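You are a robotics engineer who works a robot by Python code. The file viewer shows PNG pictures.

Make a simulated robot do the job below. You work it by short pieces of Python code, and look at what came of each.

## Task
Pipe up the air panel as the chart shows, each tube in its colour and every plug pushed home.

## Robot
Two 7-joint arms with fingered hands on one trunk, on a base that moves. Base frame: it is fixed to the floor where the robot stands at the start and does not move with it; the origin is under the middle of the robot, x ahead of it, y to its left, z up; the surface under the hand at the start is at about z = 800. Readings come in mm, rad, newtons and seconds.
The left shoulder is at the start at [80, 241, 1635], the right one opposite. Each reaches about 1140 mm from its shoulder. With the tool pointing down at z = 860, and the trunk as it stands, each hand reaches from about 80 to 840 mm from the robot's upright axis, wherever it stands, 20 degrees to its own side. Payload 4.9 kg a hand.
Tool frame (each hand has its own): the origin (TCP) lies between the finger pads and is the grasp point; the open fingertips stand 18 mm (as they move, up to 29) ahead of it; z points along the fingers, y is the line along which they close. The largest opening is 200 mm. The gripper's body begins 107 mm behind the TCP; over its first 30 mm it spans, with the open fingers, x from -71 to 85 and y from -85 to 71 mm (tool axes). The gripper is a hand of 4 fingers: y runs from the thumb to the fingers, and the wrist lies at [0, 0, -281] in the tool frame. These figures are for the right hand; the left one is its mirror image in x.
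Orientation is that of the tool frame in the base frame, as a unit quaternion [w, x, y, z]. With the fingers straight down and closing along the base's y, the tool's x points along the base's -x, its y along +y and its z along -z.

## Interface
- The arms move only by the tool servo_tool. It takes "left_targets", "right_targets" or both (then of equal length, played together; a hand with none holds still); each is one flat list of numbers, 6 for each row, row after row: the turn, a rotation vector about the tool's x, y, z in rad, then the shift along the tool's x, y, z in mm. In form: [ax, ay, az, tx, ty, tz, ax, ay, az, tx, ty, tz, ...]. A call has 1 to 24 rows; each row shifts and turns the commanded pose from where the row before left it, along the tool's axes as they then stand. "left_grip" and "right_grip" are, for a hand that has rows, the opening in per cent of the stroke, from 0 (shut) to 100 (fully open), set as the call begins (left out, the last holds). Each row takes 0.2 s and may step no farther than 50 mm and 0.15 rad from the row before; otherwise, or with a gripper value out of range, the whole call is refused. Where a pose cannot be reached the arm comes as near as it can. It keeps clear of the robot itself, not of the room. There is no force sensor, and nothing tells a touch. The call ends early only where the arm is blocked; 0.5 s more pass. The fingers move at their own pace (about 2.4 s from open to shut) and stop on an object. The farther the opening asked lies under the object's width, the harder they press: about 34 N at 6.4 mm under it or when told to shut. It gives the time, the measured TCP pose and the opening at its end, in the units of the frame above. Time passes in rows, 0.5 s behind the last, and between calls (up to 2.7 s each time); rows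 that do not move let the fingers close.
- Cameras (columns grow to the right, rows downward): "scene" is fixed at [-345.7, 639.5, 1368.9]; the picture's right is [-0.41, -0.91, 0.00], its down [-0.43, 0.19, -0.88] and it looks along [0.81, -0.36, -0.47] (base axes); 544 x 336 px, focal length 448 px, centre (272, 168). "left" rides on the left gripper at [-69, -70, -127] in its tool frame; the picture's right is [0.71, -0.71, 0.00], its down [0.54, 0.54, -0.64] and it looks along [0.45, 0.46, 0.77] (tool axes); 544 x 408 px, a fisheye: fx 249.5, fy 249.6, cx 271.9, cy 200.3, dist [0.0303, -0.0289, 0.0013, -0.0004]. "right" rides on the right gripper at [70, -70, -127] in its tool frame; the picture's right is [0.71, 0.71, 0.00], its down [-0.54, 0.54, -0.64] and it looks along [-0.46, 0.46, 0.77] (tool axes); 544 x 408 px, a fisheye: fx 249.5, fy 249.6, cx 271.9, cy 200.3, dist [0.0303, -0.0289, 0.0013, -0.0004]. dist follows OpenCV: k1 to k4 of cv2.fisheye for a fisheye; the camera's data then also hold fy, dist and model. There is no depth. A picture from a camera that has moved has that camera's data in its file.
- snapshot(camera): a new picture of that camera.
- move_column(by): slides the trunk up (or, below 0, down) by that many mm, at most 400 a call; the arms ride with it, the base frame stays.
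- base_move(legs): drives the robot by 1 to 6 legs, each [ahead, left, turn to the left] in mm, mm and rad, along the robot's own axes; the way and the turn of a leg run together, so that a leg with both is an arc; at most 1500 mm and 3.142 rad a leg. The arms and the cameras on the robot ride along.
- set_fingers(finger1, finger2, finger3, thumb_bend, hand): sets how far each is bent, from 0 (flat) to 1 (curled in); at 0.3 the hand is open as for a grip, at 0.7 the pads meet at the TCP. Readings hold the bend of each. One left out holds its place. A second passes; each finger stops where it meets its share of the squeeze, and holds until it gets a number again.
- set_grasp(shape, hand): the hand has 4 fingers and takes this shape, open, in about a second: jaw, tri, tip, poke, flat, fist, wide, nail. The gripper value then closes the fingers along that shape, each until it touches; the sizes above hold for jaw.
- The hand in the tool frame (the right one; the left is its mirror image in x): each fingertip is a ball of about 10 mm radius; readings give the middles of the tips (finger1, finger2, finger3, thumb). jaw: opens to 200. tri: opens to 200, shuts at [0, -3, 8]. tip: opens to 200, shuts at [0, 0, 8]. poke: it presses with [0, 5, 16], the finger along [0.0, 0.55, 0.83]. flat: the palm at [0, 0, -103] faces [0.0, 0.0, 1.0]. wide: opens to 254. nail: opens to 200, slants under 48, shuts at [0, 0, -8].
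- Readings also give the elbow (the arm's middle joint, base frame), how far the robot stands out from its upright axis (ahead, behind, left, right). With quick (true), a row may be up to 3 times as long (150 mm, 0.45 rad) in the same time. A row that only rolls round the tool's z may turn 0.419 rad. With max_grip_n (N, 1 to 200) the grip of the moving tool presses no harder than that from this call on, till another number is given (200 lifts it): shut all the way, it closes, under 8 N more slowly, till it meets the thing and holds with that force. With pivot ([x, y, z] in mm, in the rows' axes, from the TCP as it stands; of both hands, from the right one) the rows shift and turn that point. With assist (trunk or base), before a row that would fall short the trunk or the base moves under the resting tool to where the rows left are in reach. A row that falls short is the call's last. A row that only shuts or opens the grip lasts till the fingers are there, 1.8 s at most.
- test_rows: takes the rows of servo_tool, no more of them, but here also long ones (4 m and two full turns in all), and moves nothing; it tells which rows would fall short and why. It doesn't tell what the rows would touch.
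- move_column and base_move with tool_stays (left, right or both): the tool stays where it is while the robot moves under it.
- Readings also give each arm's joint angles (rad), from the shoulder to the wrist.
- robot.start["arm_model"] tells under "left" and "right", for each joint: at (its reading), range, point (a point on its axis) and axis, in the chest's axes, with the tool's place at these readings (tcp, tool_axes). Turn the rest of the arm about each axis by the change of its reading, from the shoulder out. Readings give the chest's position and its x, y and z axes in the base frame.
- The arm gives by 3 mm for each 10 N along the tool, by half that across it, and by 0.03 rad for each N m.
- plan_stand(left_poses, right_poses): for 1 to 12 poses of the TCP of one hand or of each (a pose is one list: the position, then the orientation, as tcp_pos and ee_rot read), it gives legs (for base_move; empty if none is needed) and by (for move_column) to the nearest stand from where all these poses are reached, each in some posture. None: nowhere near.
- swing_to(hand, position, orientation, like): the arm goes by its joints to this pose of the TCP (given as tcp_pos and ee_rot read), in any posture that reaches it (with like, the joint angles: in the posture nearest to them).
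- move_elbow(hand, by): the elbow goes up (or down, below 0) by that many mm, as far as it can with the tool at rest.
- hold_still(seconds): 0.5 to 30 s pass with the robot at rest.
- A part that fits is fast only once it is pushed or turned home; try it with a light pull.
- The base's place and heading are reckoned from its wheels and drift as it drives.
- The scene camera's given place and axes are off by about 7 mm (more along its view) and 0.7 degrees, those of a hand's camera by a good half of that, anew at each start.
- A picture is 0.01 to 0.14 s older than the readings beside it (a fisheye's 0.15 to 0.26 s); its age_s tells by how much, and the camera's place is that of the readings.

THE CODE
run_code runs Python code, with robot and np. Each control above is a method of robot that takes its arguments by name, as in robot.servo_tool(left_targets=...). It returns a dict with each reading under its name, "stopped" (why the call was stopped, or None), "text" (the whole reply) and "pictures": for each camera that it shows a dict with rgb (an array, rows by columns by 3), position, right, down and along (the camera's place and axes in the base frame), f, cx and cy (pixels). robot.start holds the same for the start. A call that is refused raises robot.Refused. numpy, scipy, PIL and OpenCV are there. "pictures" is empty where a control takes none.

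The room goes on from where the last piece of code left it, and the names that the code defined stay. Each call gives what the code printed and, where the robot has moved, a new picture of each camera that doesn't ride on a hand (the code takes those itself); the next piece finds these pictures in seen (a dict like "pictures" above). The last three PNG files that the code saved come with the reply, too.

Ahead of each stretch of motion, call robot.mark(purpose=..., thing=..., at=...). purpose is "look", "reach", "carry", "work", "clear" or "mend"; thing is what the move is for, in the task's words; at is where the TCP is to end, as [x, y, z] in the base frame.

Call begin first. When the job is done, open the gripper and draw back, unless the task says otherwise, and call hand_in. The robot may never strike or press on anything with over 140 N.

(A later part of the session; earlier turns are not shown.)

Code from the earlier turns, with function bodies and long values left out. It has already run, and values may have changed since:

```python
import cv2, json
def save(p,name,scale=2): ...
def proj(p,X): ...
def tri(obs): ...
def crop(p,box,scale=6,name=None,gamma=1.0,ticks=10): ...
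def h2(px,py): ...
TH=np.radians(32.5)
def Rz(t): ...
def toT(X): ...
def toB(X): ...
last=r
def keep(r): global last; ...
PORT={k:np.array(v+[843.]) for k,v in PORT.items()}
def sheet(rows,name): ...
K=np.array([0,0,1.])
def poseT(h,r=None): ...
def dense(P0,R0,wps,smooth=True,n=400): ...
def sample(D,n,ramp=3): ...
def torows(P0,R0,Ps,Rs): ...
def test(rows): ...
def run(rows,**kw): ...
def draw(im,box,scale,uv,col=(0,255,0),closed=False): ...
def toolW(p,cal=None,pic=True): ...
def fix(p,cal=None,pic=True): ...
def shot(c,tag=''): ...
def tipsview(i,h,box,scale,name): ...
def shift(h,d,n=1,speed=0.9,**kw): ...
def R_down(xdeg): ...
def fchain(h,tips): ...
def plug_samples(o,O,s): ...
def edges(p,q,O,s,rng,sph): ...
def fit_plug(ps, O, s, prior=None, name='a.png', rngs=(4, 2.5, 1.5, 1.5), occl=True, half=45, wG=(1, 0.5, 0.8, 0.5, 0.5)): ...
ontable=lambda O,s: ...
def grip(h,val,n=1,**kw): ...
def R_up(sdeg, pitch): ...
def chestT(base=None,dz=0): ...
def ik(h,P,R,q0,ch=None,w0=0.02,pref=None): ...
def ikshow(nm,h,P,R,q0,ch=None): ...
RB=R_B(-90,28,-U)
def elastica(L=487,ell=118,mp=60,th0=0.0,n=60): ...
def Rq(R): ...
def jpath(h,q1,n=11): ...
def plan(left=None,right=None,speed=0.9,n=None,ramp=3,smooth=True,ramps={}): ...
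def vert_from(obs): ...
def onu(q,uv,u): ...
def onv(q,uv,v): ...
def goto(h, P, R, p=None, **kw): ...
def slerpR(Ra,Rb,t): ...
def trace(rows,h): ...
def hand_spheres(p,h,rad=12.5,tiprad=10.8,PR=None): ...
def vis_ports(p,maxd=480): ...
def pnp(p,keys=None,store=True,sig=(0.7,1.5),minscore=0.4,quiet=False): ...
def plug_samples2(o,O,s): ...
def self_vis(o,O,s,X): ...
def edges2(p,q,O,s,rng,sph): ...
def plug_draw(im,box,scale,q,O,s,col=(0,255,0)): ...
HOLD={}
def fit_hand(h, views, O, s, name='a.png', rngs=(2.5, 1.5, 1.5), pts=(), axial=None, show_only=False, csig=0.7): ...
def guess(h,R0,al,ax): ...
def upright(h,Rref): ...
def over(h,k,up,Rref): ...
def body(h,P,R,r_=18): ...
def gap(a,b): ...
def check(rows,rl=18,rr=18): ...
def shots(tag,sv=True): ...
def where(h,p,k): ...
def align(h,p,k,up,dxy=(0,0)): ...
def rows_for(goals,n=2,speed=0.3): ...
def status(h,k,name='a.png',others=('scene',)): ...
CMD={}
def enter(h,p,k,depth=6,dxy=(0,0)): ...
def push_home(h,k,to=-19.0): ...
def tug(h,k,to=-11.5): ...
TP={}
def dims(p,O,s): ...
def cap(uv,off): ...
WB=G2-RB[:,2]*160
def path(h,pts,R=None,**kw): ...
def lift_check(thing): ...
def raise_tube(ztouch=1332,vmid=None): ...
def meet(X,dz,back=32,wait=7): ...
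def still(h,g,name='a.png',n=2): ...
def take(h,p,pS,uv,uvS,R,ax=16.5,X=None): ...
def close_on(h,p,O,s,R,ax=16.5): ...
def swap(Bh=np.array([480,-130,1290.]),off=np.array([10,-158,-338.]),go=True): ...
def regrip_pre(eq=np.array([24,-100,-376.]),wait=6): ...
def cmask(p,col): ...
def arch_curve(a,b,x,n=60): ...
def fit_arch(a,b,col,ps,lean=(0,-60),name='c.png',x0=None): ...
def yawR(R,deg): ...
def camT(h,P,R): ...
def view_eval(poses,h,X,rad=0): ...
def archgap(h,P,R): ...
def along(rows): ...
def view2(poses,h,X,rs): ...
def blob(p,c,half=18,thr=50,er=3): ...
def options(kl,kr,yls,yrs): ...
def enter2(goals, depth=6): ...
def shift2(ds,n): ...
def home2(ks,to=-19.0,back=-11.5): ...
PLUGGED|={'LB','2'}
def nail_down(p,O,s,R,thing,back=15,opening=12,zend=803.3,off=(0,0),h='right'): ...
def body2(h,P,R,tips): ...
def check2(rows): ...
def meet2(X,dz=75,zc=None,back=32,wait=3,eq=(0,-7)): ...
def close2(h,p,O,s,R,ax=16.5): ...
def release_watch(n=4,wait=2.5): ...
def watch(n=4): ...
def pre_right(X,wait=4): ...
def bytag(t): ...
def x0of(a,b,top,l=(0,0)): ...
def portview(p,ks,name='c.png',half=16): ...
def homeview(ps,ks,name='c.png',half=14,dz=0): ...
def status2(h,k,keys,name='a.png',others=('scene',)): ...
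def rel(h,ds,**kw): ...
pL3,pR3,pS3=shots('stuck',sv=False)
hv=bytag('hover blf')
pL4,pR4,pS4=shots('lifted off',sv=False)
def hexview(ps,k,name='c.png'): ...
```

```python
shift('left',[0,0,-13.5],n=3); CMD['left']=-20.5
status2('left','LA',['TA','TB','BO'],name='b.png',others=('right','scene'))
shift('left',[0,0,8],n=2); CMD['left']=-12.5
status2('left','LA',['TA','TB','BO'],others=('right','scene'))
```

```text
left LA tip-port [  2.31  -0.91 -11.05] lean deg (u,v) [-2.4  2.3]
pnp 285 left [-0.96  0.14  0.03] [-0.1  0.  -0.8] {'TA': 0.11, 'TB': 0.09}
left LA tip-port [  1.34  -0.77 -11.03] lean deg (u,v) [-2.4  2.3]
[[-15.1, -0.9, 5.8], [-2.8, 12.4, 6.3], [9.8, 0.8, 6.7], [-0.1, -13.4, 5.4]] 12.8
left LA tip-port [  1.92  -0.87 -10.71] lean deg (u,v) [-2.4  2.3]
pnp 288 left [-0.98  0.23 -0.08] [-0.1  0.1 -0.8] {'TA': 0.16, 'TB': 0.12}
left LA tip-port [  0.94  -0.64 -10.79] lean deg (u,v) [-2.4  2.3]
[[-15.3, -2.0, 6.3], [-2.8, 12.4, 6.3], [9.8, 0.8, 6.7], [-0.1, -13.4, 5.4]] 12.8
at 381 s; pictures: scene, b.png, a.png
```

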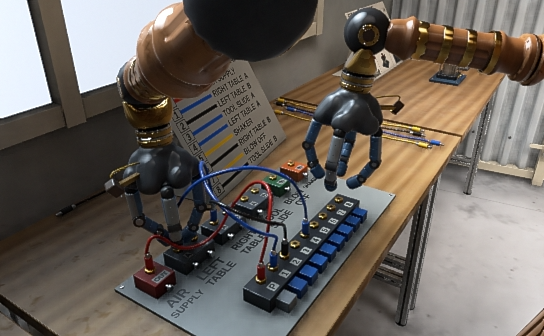

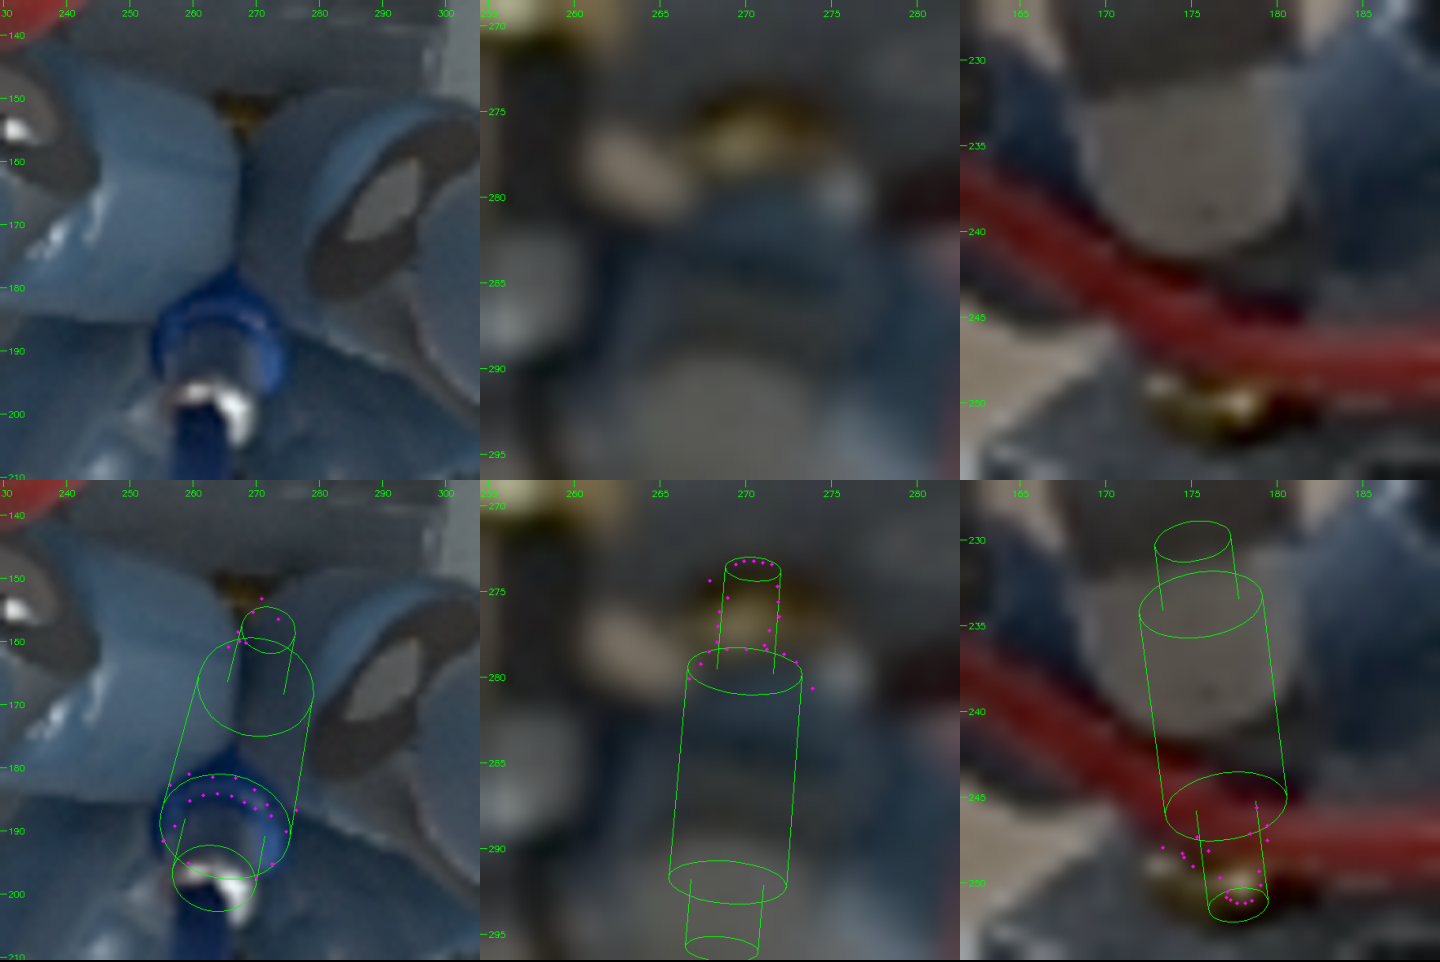

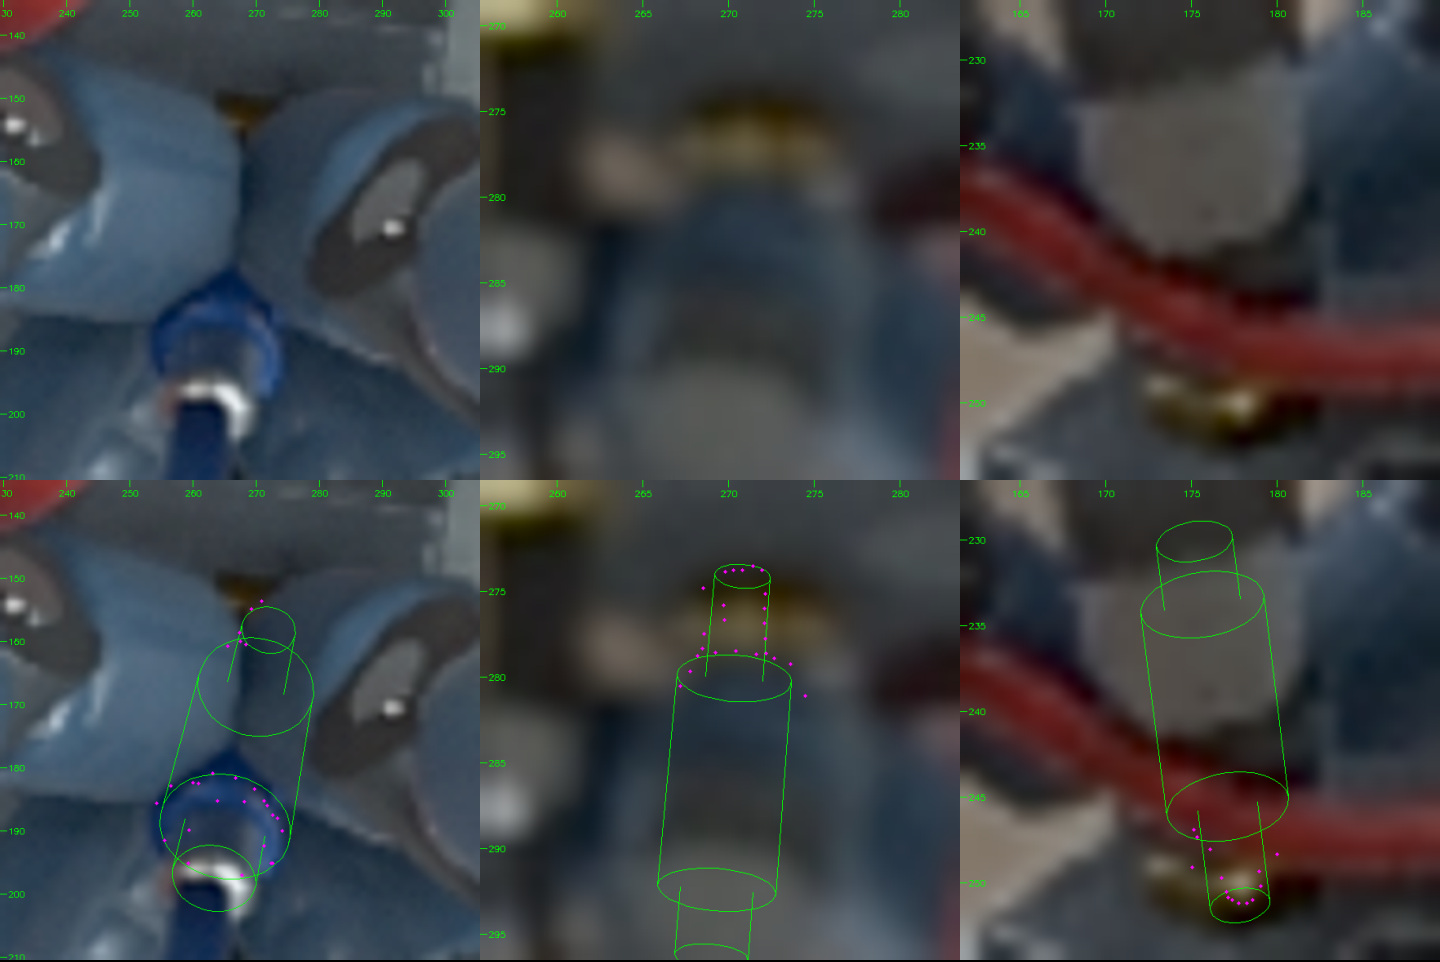

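```python
p=shot('left','canted'); pnp(p,keys=['TA','TB'],minscore=0.15,store=False)
Pw,Rw=toolW(p); P0,R0=toT(Pw),Rz(-TH)@Rw
P1,R1=over('left','LA',-11,R0); P1[2]=P0[2]; print((P1-P0).round(2))
Ps=[P0+(P1-P0)*0.5,P1,P1-K*3,P1-K*6,P1-K*8.5]; Rs=[slerpR(R0,R1,0.5),R1,R1,R1,R1]
r=run({'left':torows(P0,R0,Ps,Rs)}); CMD['left']=-21
status2('left','LA',['TA','TB','BO'],others=('right','scene'))
```

```text
pnp 291 left [-0.98  0.23 -0.08] [-0.1  0.1 -0.8] {'TA': 0.16, 'TB': 0.12}
[-2.45  2.09  0.  ]
left LA tip-port [  1.28  -0.5  -14.82] lean deg (u,v) [0.4 0.2]
pnp 292 left [-0.08  0.13 -0.23] [ 0.1  0.1 -0.2] {'TA': 0.13, 'TB': 0.12}
left LA tip-port [  1.2   -0.36 -15.05] lean deg (u,v) [0.4 0.2]
[[-13.8, -2.2, 6.2], [-2.8, 12.4, 6.3], [9.8, 0.8, 6.7], [-0.1, -13.4, 5.4]] 12.8
at 382 s; pictures: scene, a.png
```

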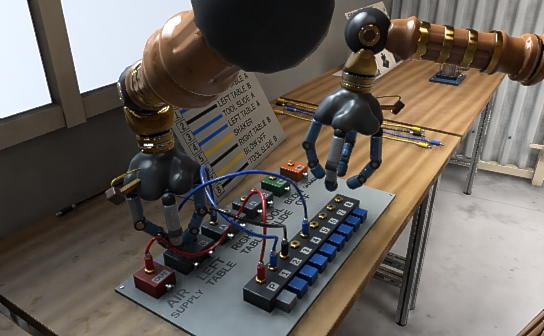

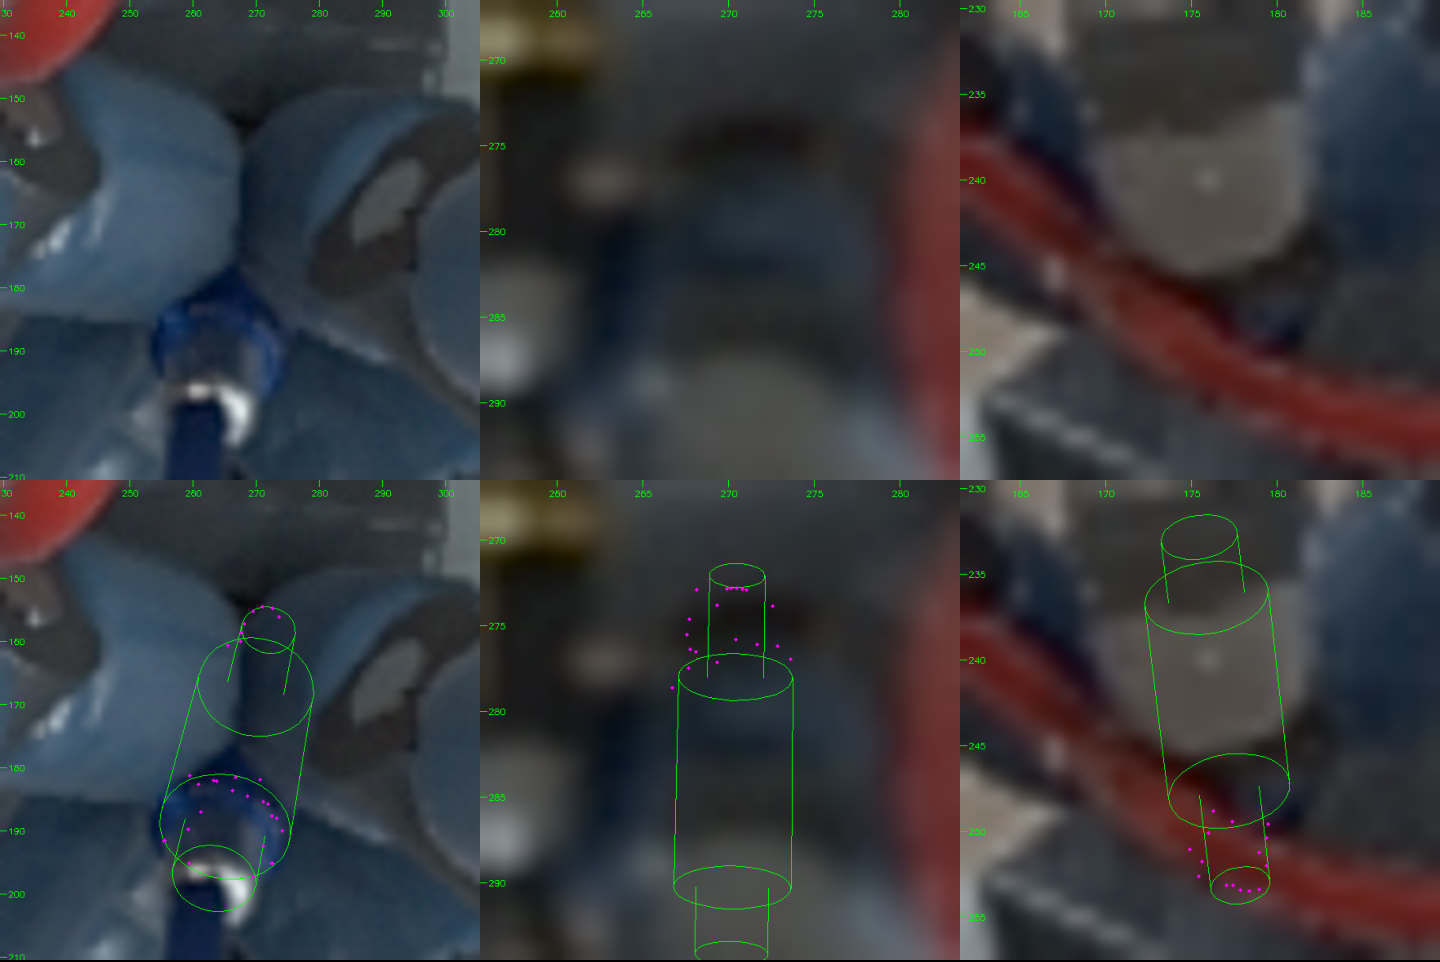

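```python
shift('left',[0,0,9.5],n=2); CMD['left']=-11.5
status2('left','LA',['TA','TB','BO'],others=('right','scene'))
pR=shot('right','chk'); pnp(pR,keys=['8','7','6','3','TA','SH'],minscore=0.15); homeview([pR],['4','2','1','RA','LB'])
```

```text
left LA tip-port [  0.74   0.08 -14.86] lean deg (u,v) [0.3 0.1]
pnp 295 left [-0.19 -0.16  0.1 ] [ 0.2  0.2 -1.6] {'TA': 1.36, 'TB': 0.23, 'BO': 1.99}
left LA tip-port [  0.55  -0.07 -14.75] lean deg (u,v) [0.3 0.1]
[[-13.8, -2.2, 6.2], [-2.8, 12.4, 6.3], [9.8, 0.8, 6.7], [-0.1, -13.4, 5.4]] 12.9
pnp 298 right [ 0.13 -0.72 -0.15] [0.6 0.3 0.4] {'8': 0.09, '7': 0.35, '6': 0.06, '3': 0.17, 'TA': 0.26, 'SH': 0.08}
at 384 s; pictures: scene, a.png, c.png
```

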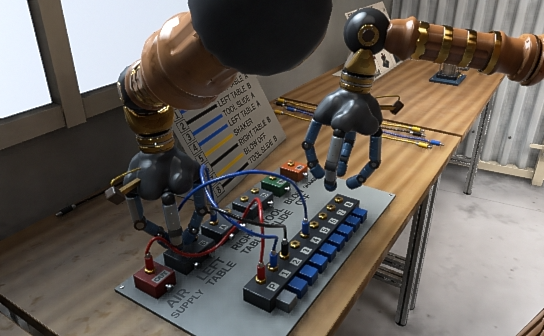

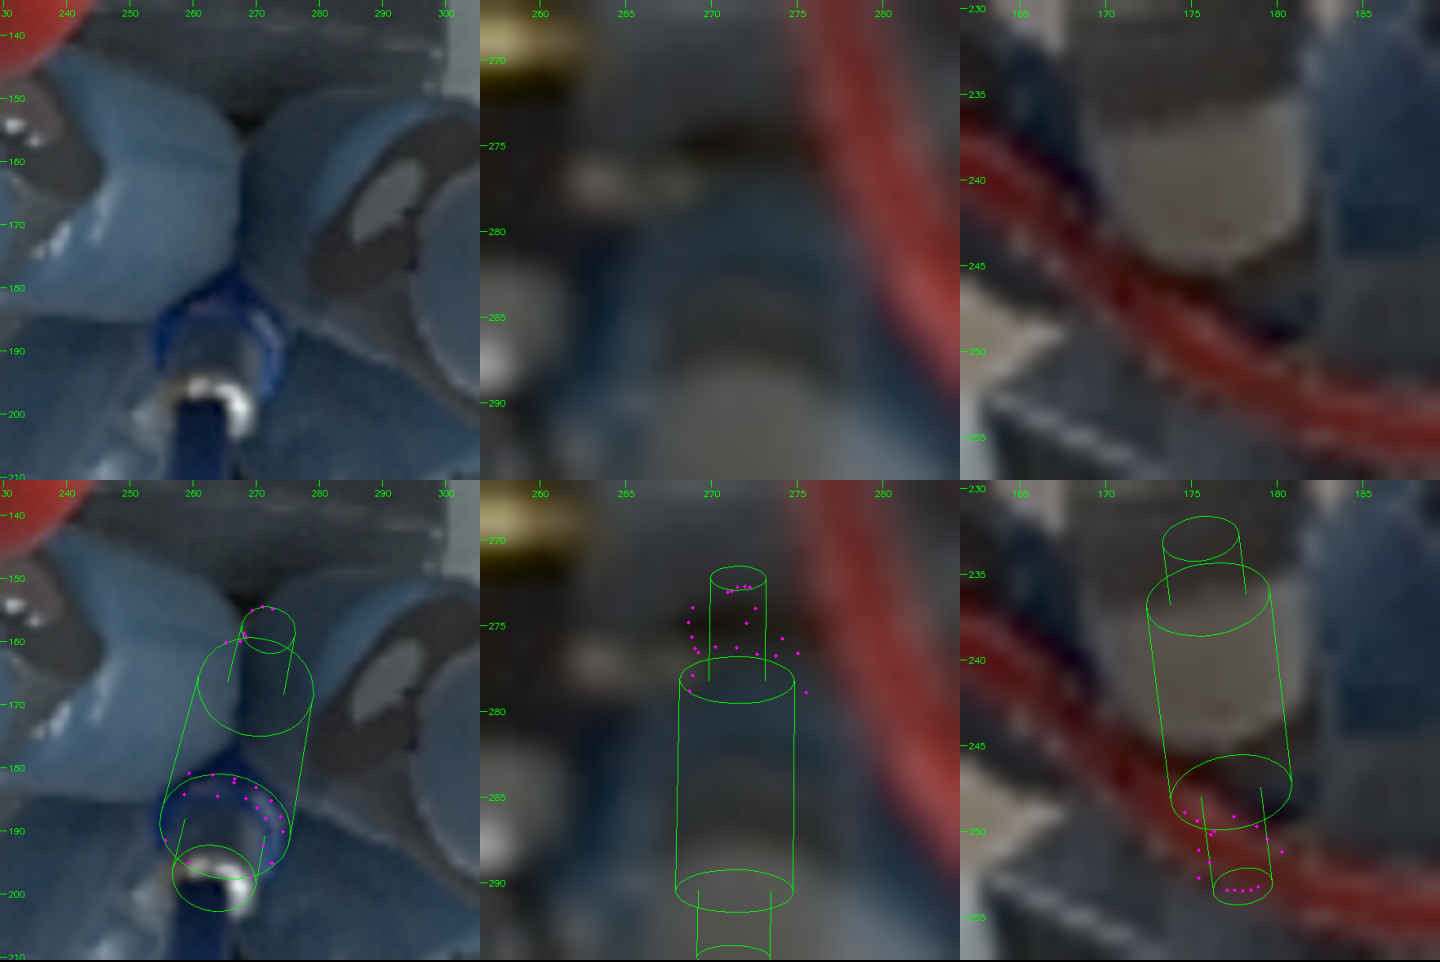

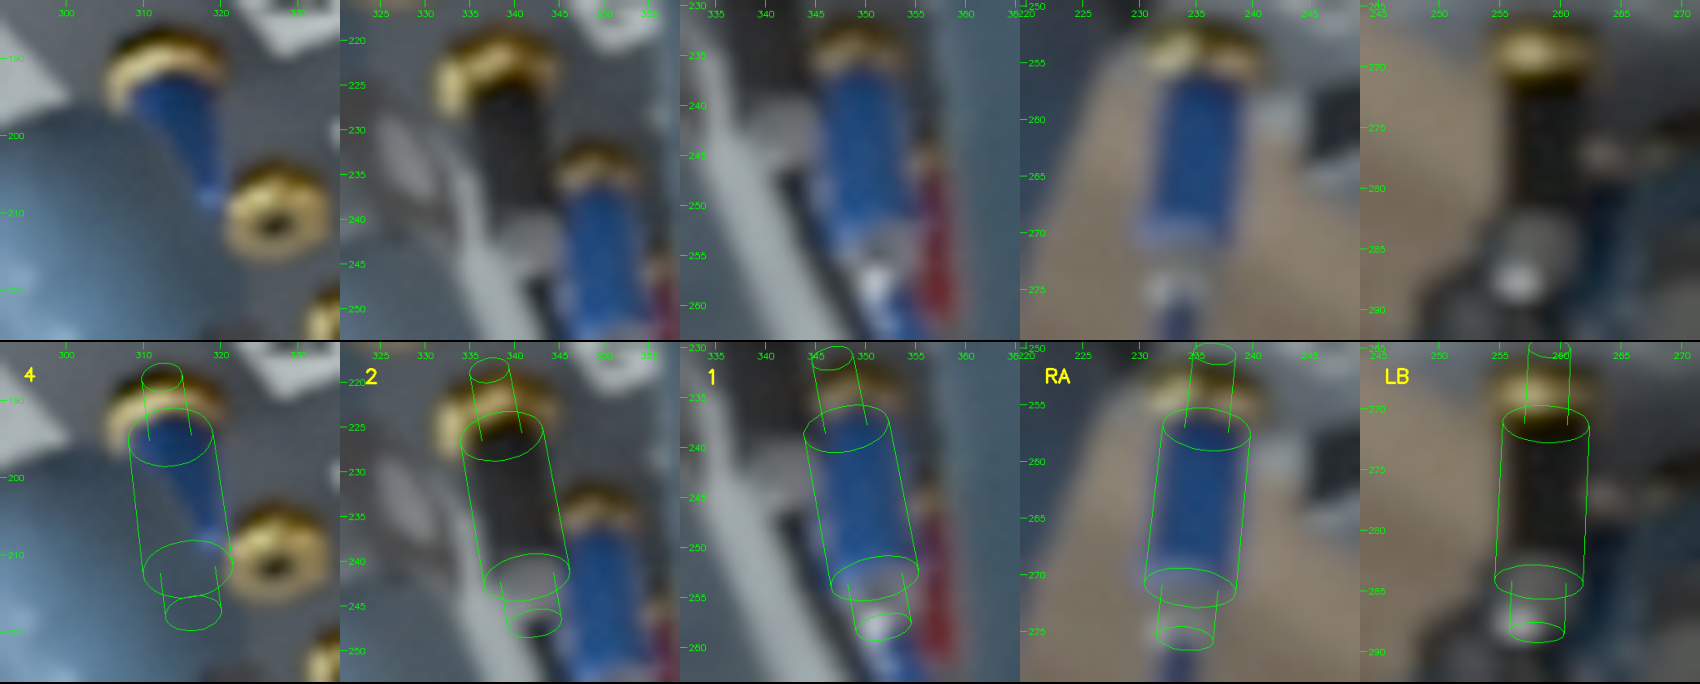

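```python
PLUGGED.add('LA')
robot.mark(purpose="clear",thing="blue tube's plug in LEFT TABLE A",at=toB([618,255,1080]).round().tolist())
grip('left',22)
P0,R0=poseT('left'); Pr,Rr=poseT('right'); O,s=TP['bl2']; Pp=np.array([O[0]+12,O[1],868.])
wl=[(P0+[3,0,35],R0),(P0+[42,0,105],R0),(np.array([620,255,1090.]),yawR(R0,3))]
wr=[(np.array([345,-300,925.]),slerpR(Rr,R_down(180),0.6)),(Pp,R_down(180))]
rows=plan(left=wl,right=wr,speed=0.9); test(rows)
r=run(rows)
pL,pR,pS=shots('clear blf')
```

```text
16 rows; every row is in reach
left fingertips at the last pose, as now bent (base frame): [[348.0, 545.0, 1084.0], [384.0, 505.0, 1085.0], [418.0, 540.0, 1078.0], [388.0, 574.0, 1080.0]]
right fingertips at the last pose, as now bent (base frame): [[534.0, -317.0, 857.0], [544.0, -273.0, 856.0], [588.0, -283.0, 857.0], [578.0, -327.0, 857.0]]
at 390 s; pictures: scene, left.png, right.png, scene.png
```

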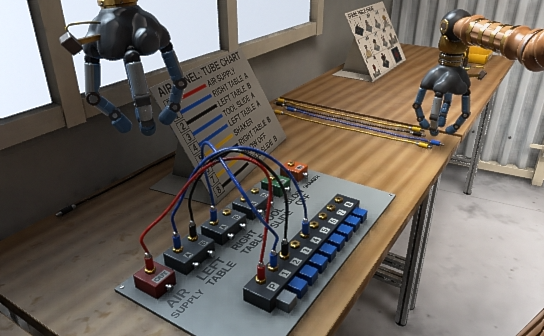

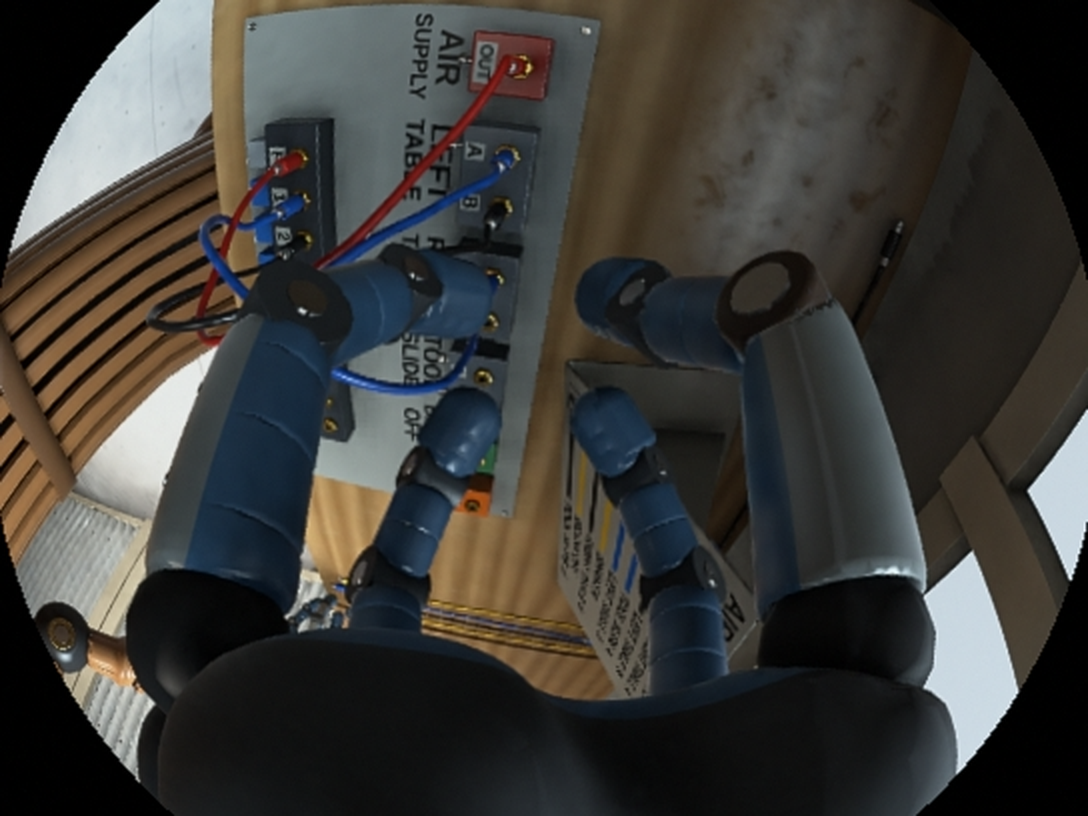

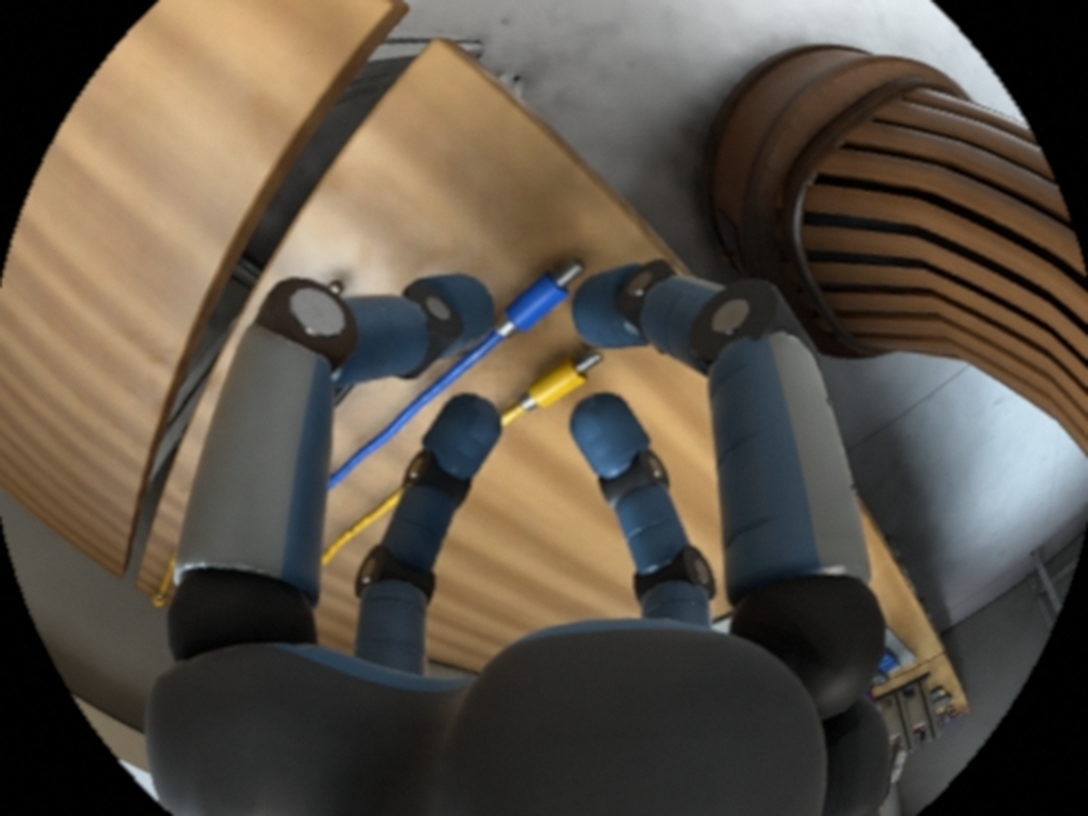

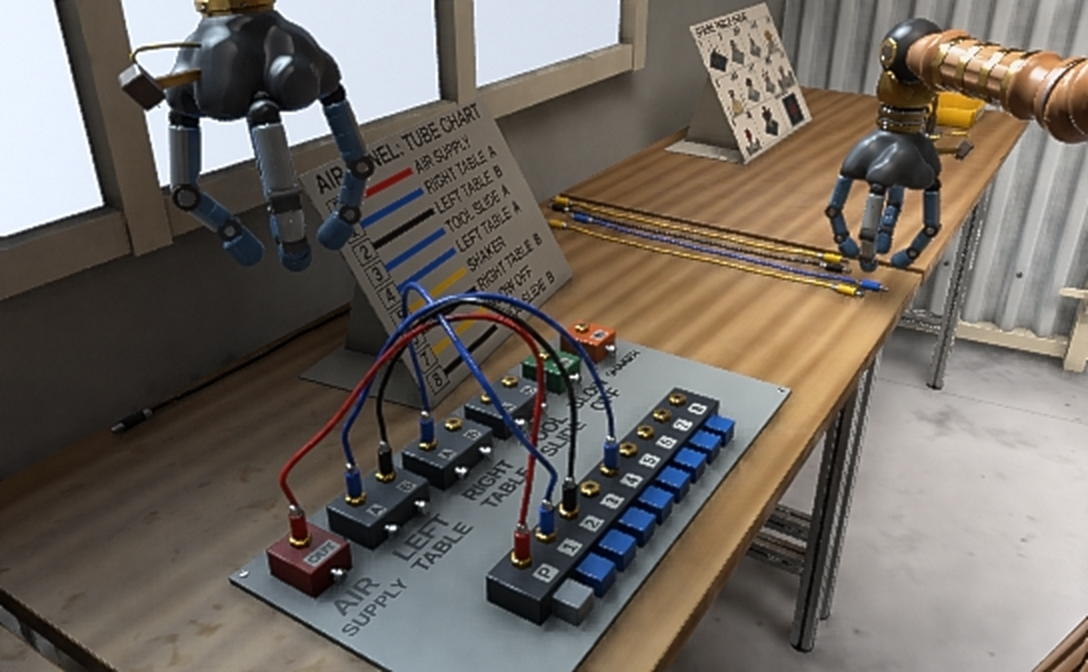

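```python
Ob,sb=fit_plug([pR],*TP['bl2'],ontable,name='c.png'); Oy,sy=fit_plug([pR],*TP['ye1'],ontable,name=None,rngs=(5,3,2,1.5)); TP['ye1']=(Oy,sy)
def nail_down(p,O,s,R,thing,back=15,opening=12,zend=803.3,off=(0,0),h='right',wl=None,**kw):
    g=O-s*back+np.r_[off,0]; Pw,Rw=toolW(p); P0,R0=toT(Pw),Rz(-TH)@Rw
    robot.mark(purpose="reach",thing=thing,at=toB([g[0],g[1],zend]).round().tolist())
    keep(robot.set_grasp(shape='nail',hand=h))
    Ps,Rs=sample(dense(P0,R0,[(np.array([g[0],g[1],827.]),R)]),12,2)
    Ps=np.vstack([Ps]+[[g[0],g[1],z] for z in np.linspace(827,zend,5)[1:]]); Rs=list(Rs)+[R]*4
    rows={h:torows(P0,R0,Ps,Rs)}
    if wl: 
        rl=plan(left=wl,n=16)['left']; assert len(rl)==16; rows['left']=rl
    r=run(rows,**{h+'_grip':opening},**kw)
    p=shot(h,'nail down'); P,R=toolW(p); print(np.round([toT(P+R@np.array(t)) for t in last[h+'_fingertips']],1).tolist(), toT(P).round(1),g.round(1),last[h+'_gripper_width'])
    tipsview(p['id'],h,(180,100,370,290),4,'b.png'); return p
P0,R0=poseT('left')
p=nail_down(pR,Ob,sb,R_down(180),"the last blue tube's plug",back=11.5,opening=9,off=(0,-1.5),wl=[(np.array([580,70,1135.]),slerpR(R0,RB,0.45)),(WB,RB)])
```

```text
plug O [ 300.27 -556.02  807.21] s [-1.    -0.005  0.002] sd [0.24 0.2  0.32] [0.7 0.5] n [37] cost 9.0
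plug O [ 325.93 -516.73  807.2 ] s [-1.     0.03   0.001] sd [0.27 0.29 0.32] [1.1 0.6] n [36] cost 14.9
[[166.0, -556.1, 814.1], [310.6, -541.0, 813.1], [453.0, -557.8, 813.1], [310.3, -576.7, 811.9]] [ 310.6 -557.4  803.8] [ 311.8 -557.5  807.2] 18.0
at 395 s; pictures: scene, c.png, b.png
```

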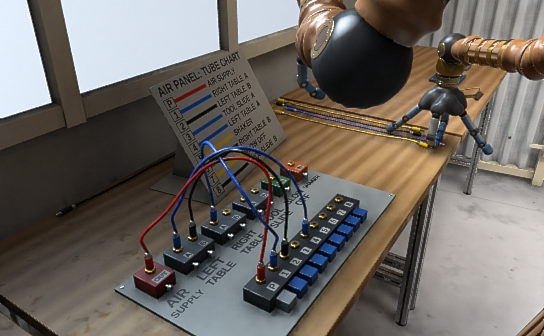

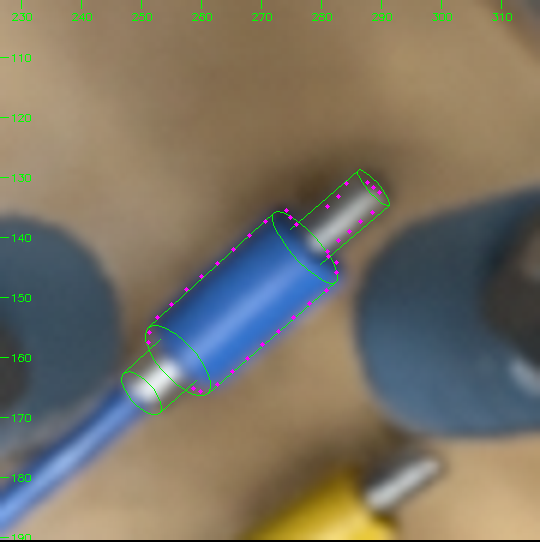

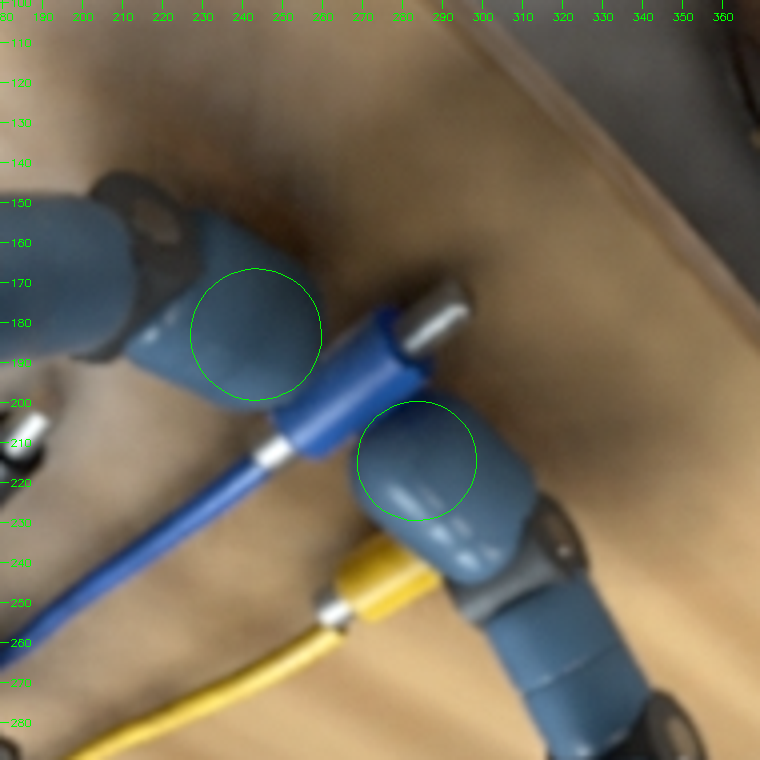

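```python
grip('right',0,max_grip_n=5); print(last['right_gripper_width'],last['right_fingertips'])
if 6<last['right_gripper_width']<13: w=lift_check("blue tube for port 3")
def raise_lane(ztouch,go=True):
    P,R=poseT('right'); v0=P[1]
    wps=[(np.array([P[0]+25,v0+2,950.]),R_up(165,8)),(np.array([425,v0+10,1170.]),R_up(128,38)),(np.array([475,v0+45,ztouch+22]),R_up(103,68)),(np.array([480,-370,ztouch+26]),R_up(95,78)),(np.array([480,-295,ztouch]),R_up(95,78))]
    rows=plan(right=wps,speed=0.95); check2(rows); test(rows); return rows
rows=raise_lane(1322)
```

```text
7.4 [[135.8, 0.2, -4.9], [1.0, 14.0, -7.8], [-139.4, -0.2, -7.4], [0.3, -12.9, -7.2]]
width 6.7 [[131.4, -0.1, -2.3], [-0.9, 14.3, -7.3], [-134.0, 0.7, -3.7], [0.3, -14.0, -6.5]]
gap [286, 267, 258, 259, 262, 278, 315, 336, 271, 176, 113]
22 rows; every row is in reach
right fingertips at the last pose, as now bent (base frame): [[548.0, 28.0, 1453.0], [578.0, 12.0, 1326.0], [582.0, -15.0, 1194.0], [556.0, -5.0, 1326.0]]
at 399 s; pictures: scene, a.png
```

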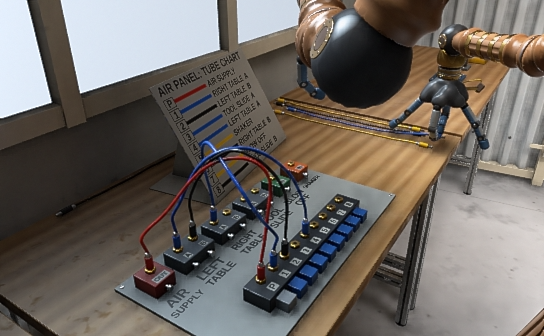

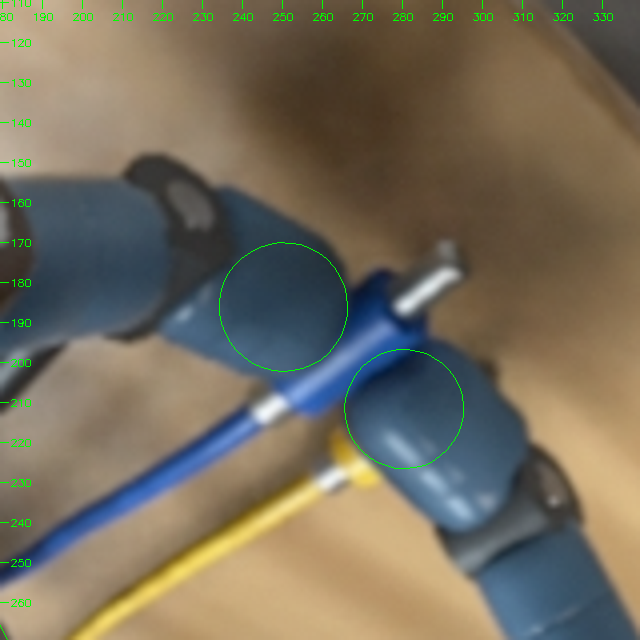

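```python
r=run(rows,max_grip_n=8); print(last['right_gripper_width'])
keep(robot.hold_still(seconds=1))
pL,pR,pS=shots('lifted bl2',sv=False); save(pS,'scene.png'); save(pL,'left.png')
```

```text
6.2
at 411 s; pictures: scene, scene.png, left.png
```

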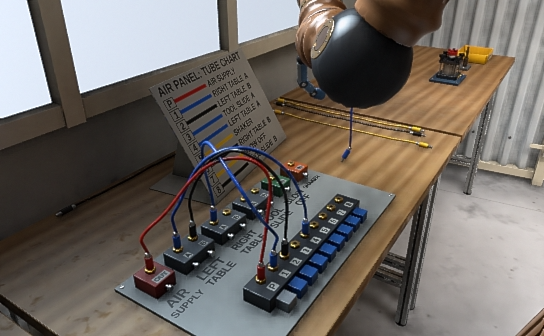

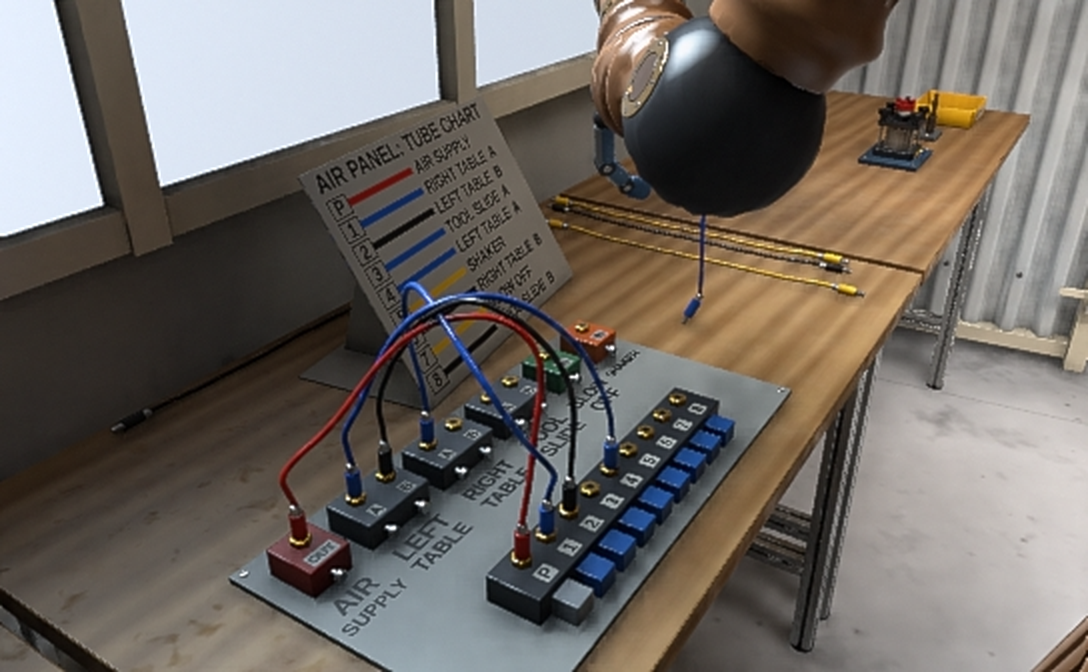

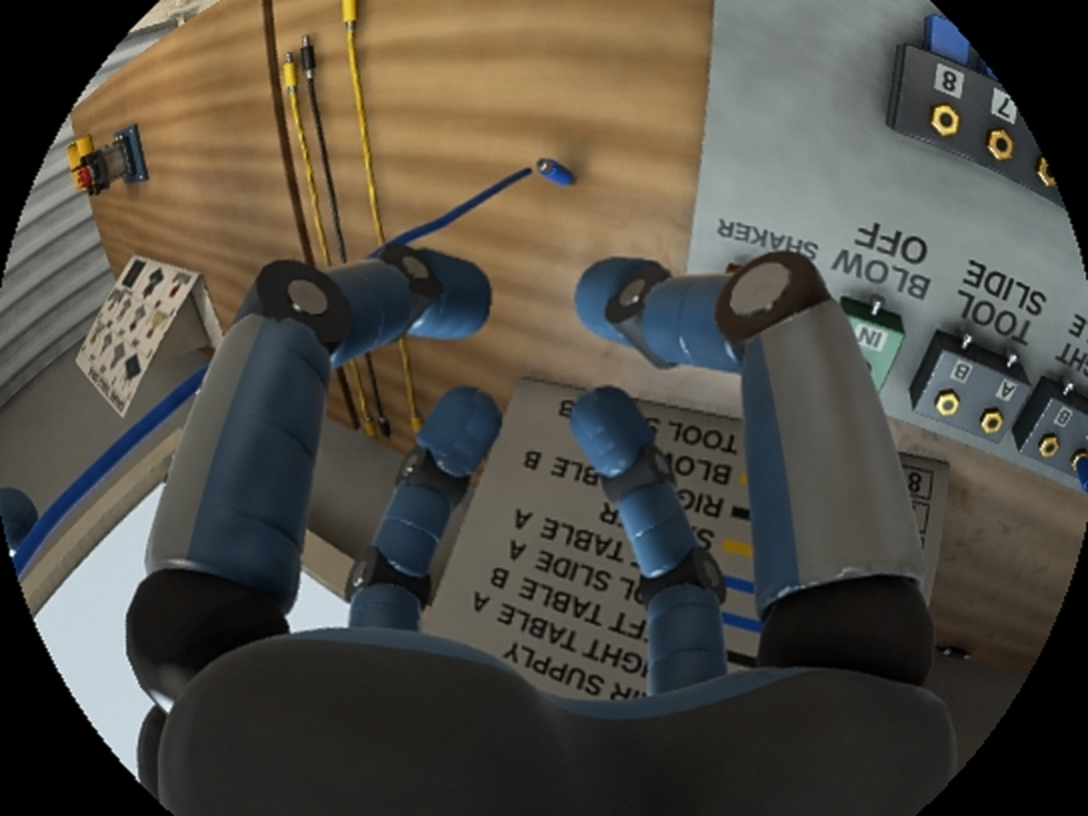

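```python
X,e=tri([(fix(pL),h2(556,172)),(fix(pS),h2(693,306))]); X=toT(X); print(X.round(1),e)
g=meet2(np.array([481,-303,819.]))
pL,pS=still('left',g)
```

```text
[ 481.3 -301.   831.9] [array([0.2, 0.6]), array([0.3, 0.1])]
at 417 s; pictures: scene, a.png
```

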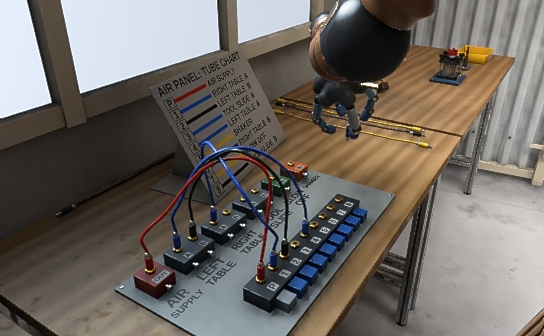

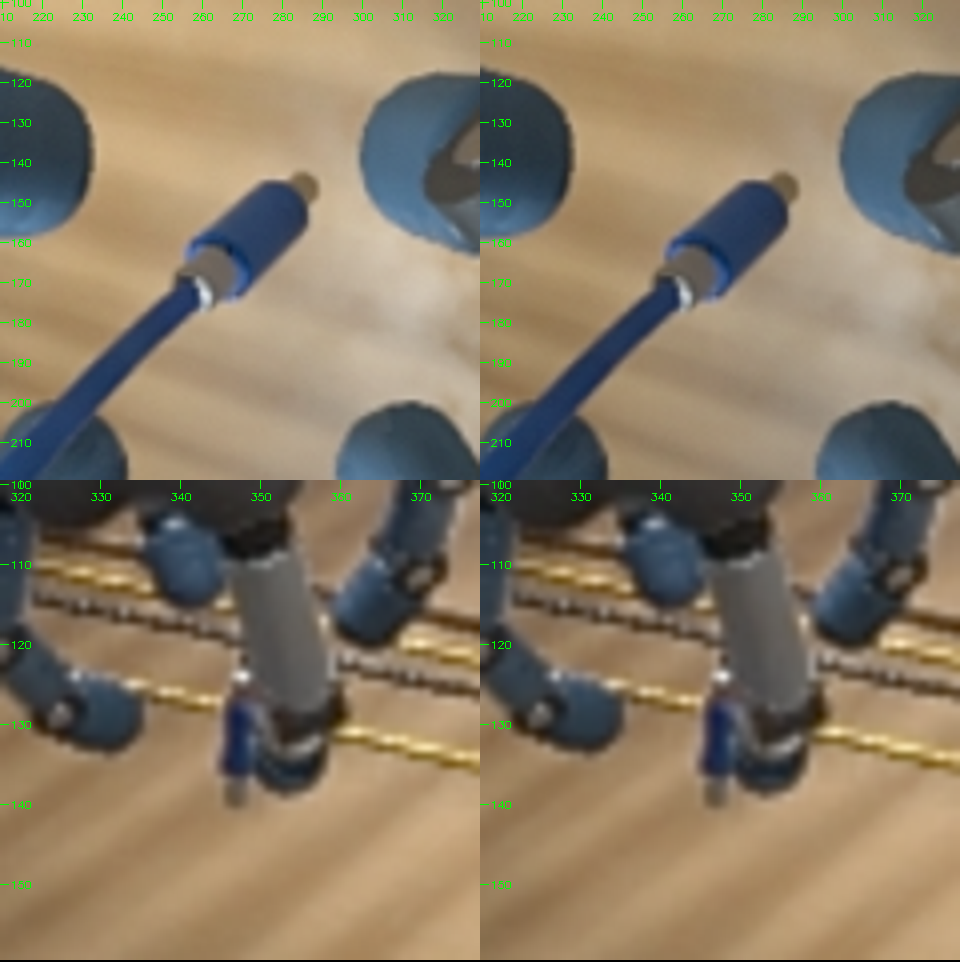

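```python
O,s=take('left',pL,pS,(271.5,159),(347.6,131.3),RB)
p=close2('left',pL,O,s,RB)
rows,PA1=swap()
```

```text
tri [ 482.3 -301.   894.1] [array([-0.1,  0.7]), array([0.2, 0.1])]
plug O [ 481.5  -300.34  881.84] s [ 0.022 -0.011 -1.   ] sd [0.36 0.32 0.58] [1.  0.6] n [33, 27] cost 4.1
left width 12.2 [[-13.7, -0.5, 6.8], [0.8, 13.2, 7.2], [13.6, 1.0, 7.0], [-0.3, -13.4, 7.1]]
dist [489, 457, 422, 384, 331, 286, 283, 310, 328, 356, 373] gap [164, 199, 240, 245, 217, 199, 188, 208, 208, 214, 216]
21 rows; every row is in reach
left fingertips at the last pose, as now bent (base frame): [[472.0, 135.0, 1288.0], [488.0, 146.0, 1288.0], [479.0, 160.0, 1279.0], [463.0, 150.0, 1279.0]]
right fingertips at the last pose, as now bent (base frame): [[535.0, -96.0, 909.0], [558.0, 18.0, 963.0], [602.0, 136.0, 993.0], [582.0, 15.0, 954.0]]
at 420 s; pictures: scene, a.png, b.png
```

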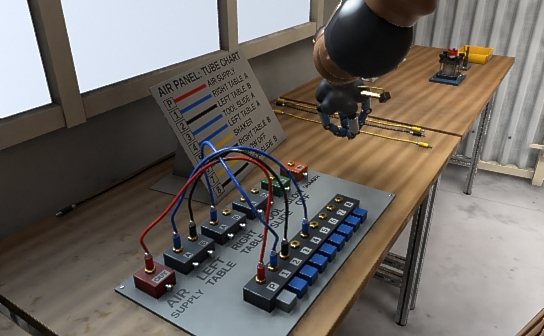

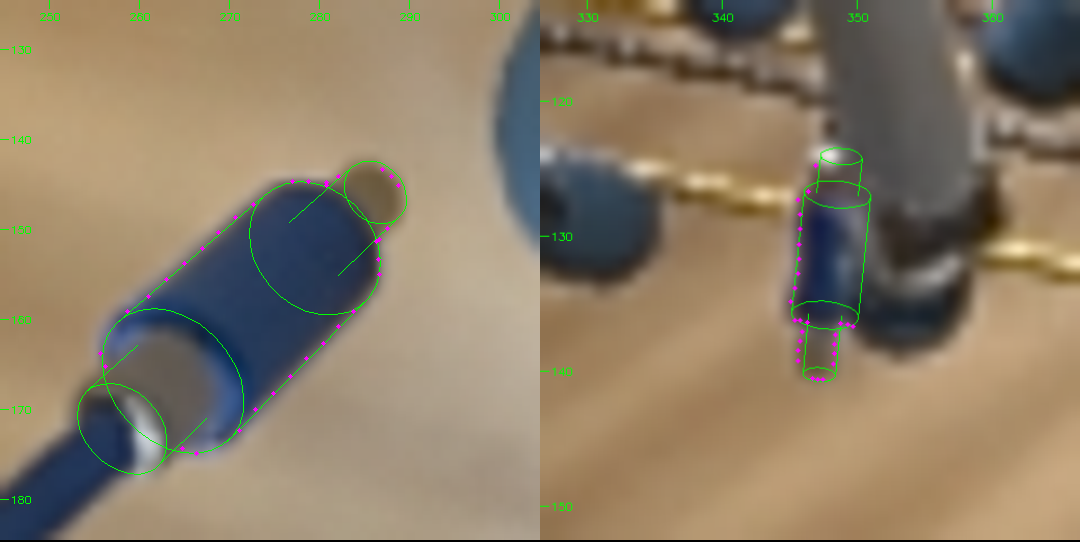

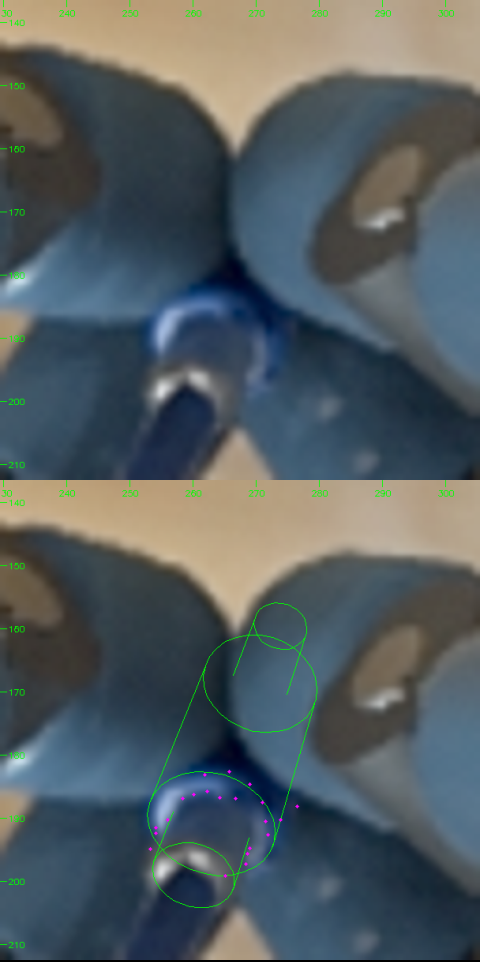

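```python
robot.mark(purpose="carry",thing="blue tube for port 3",at=toB([480,-130,1290]).round().tolist())
r=run(rows); W=release_watch()
```

```text
at 435 s; pictures: scene, a.png
```

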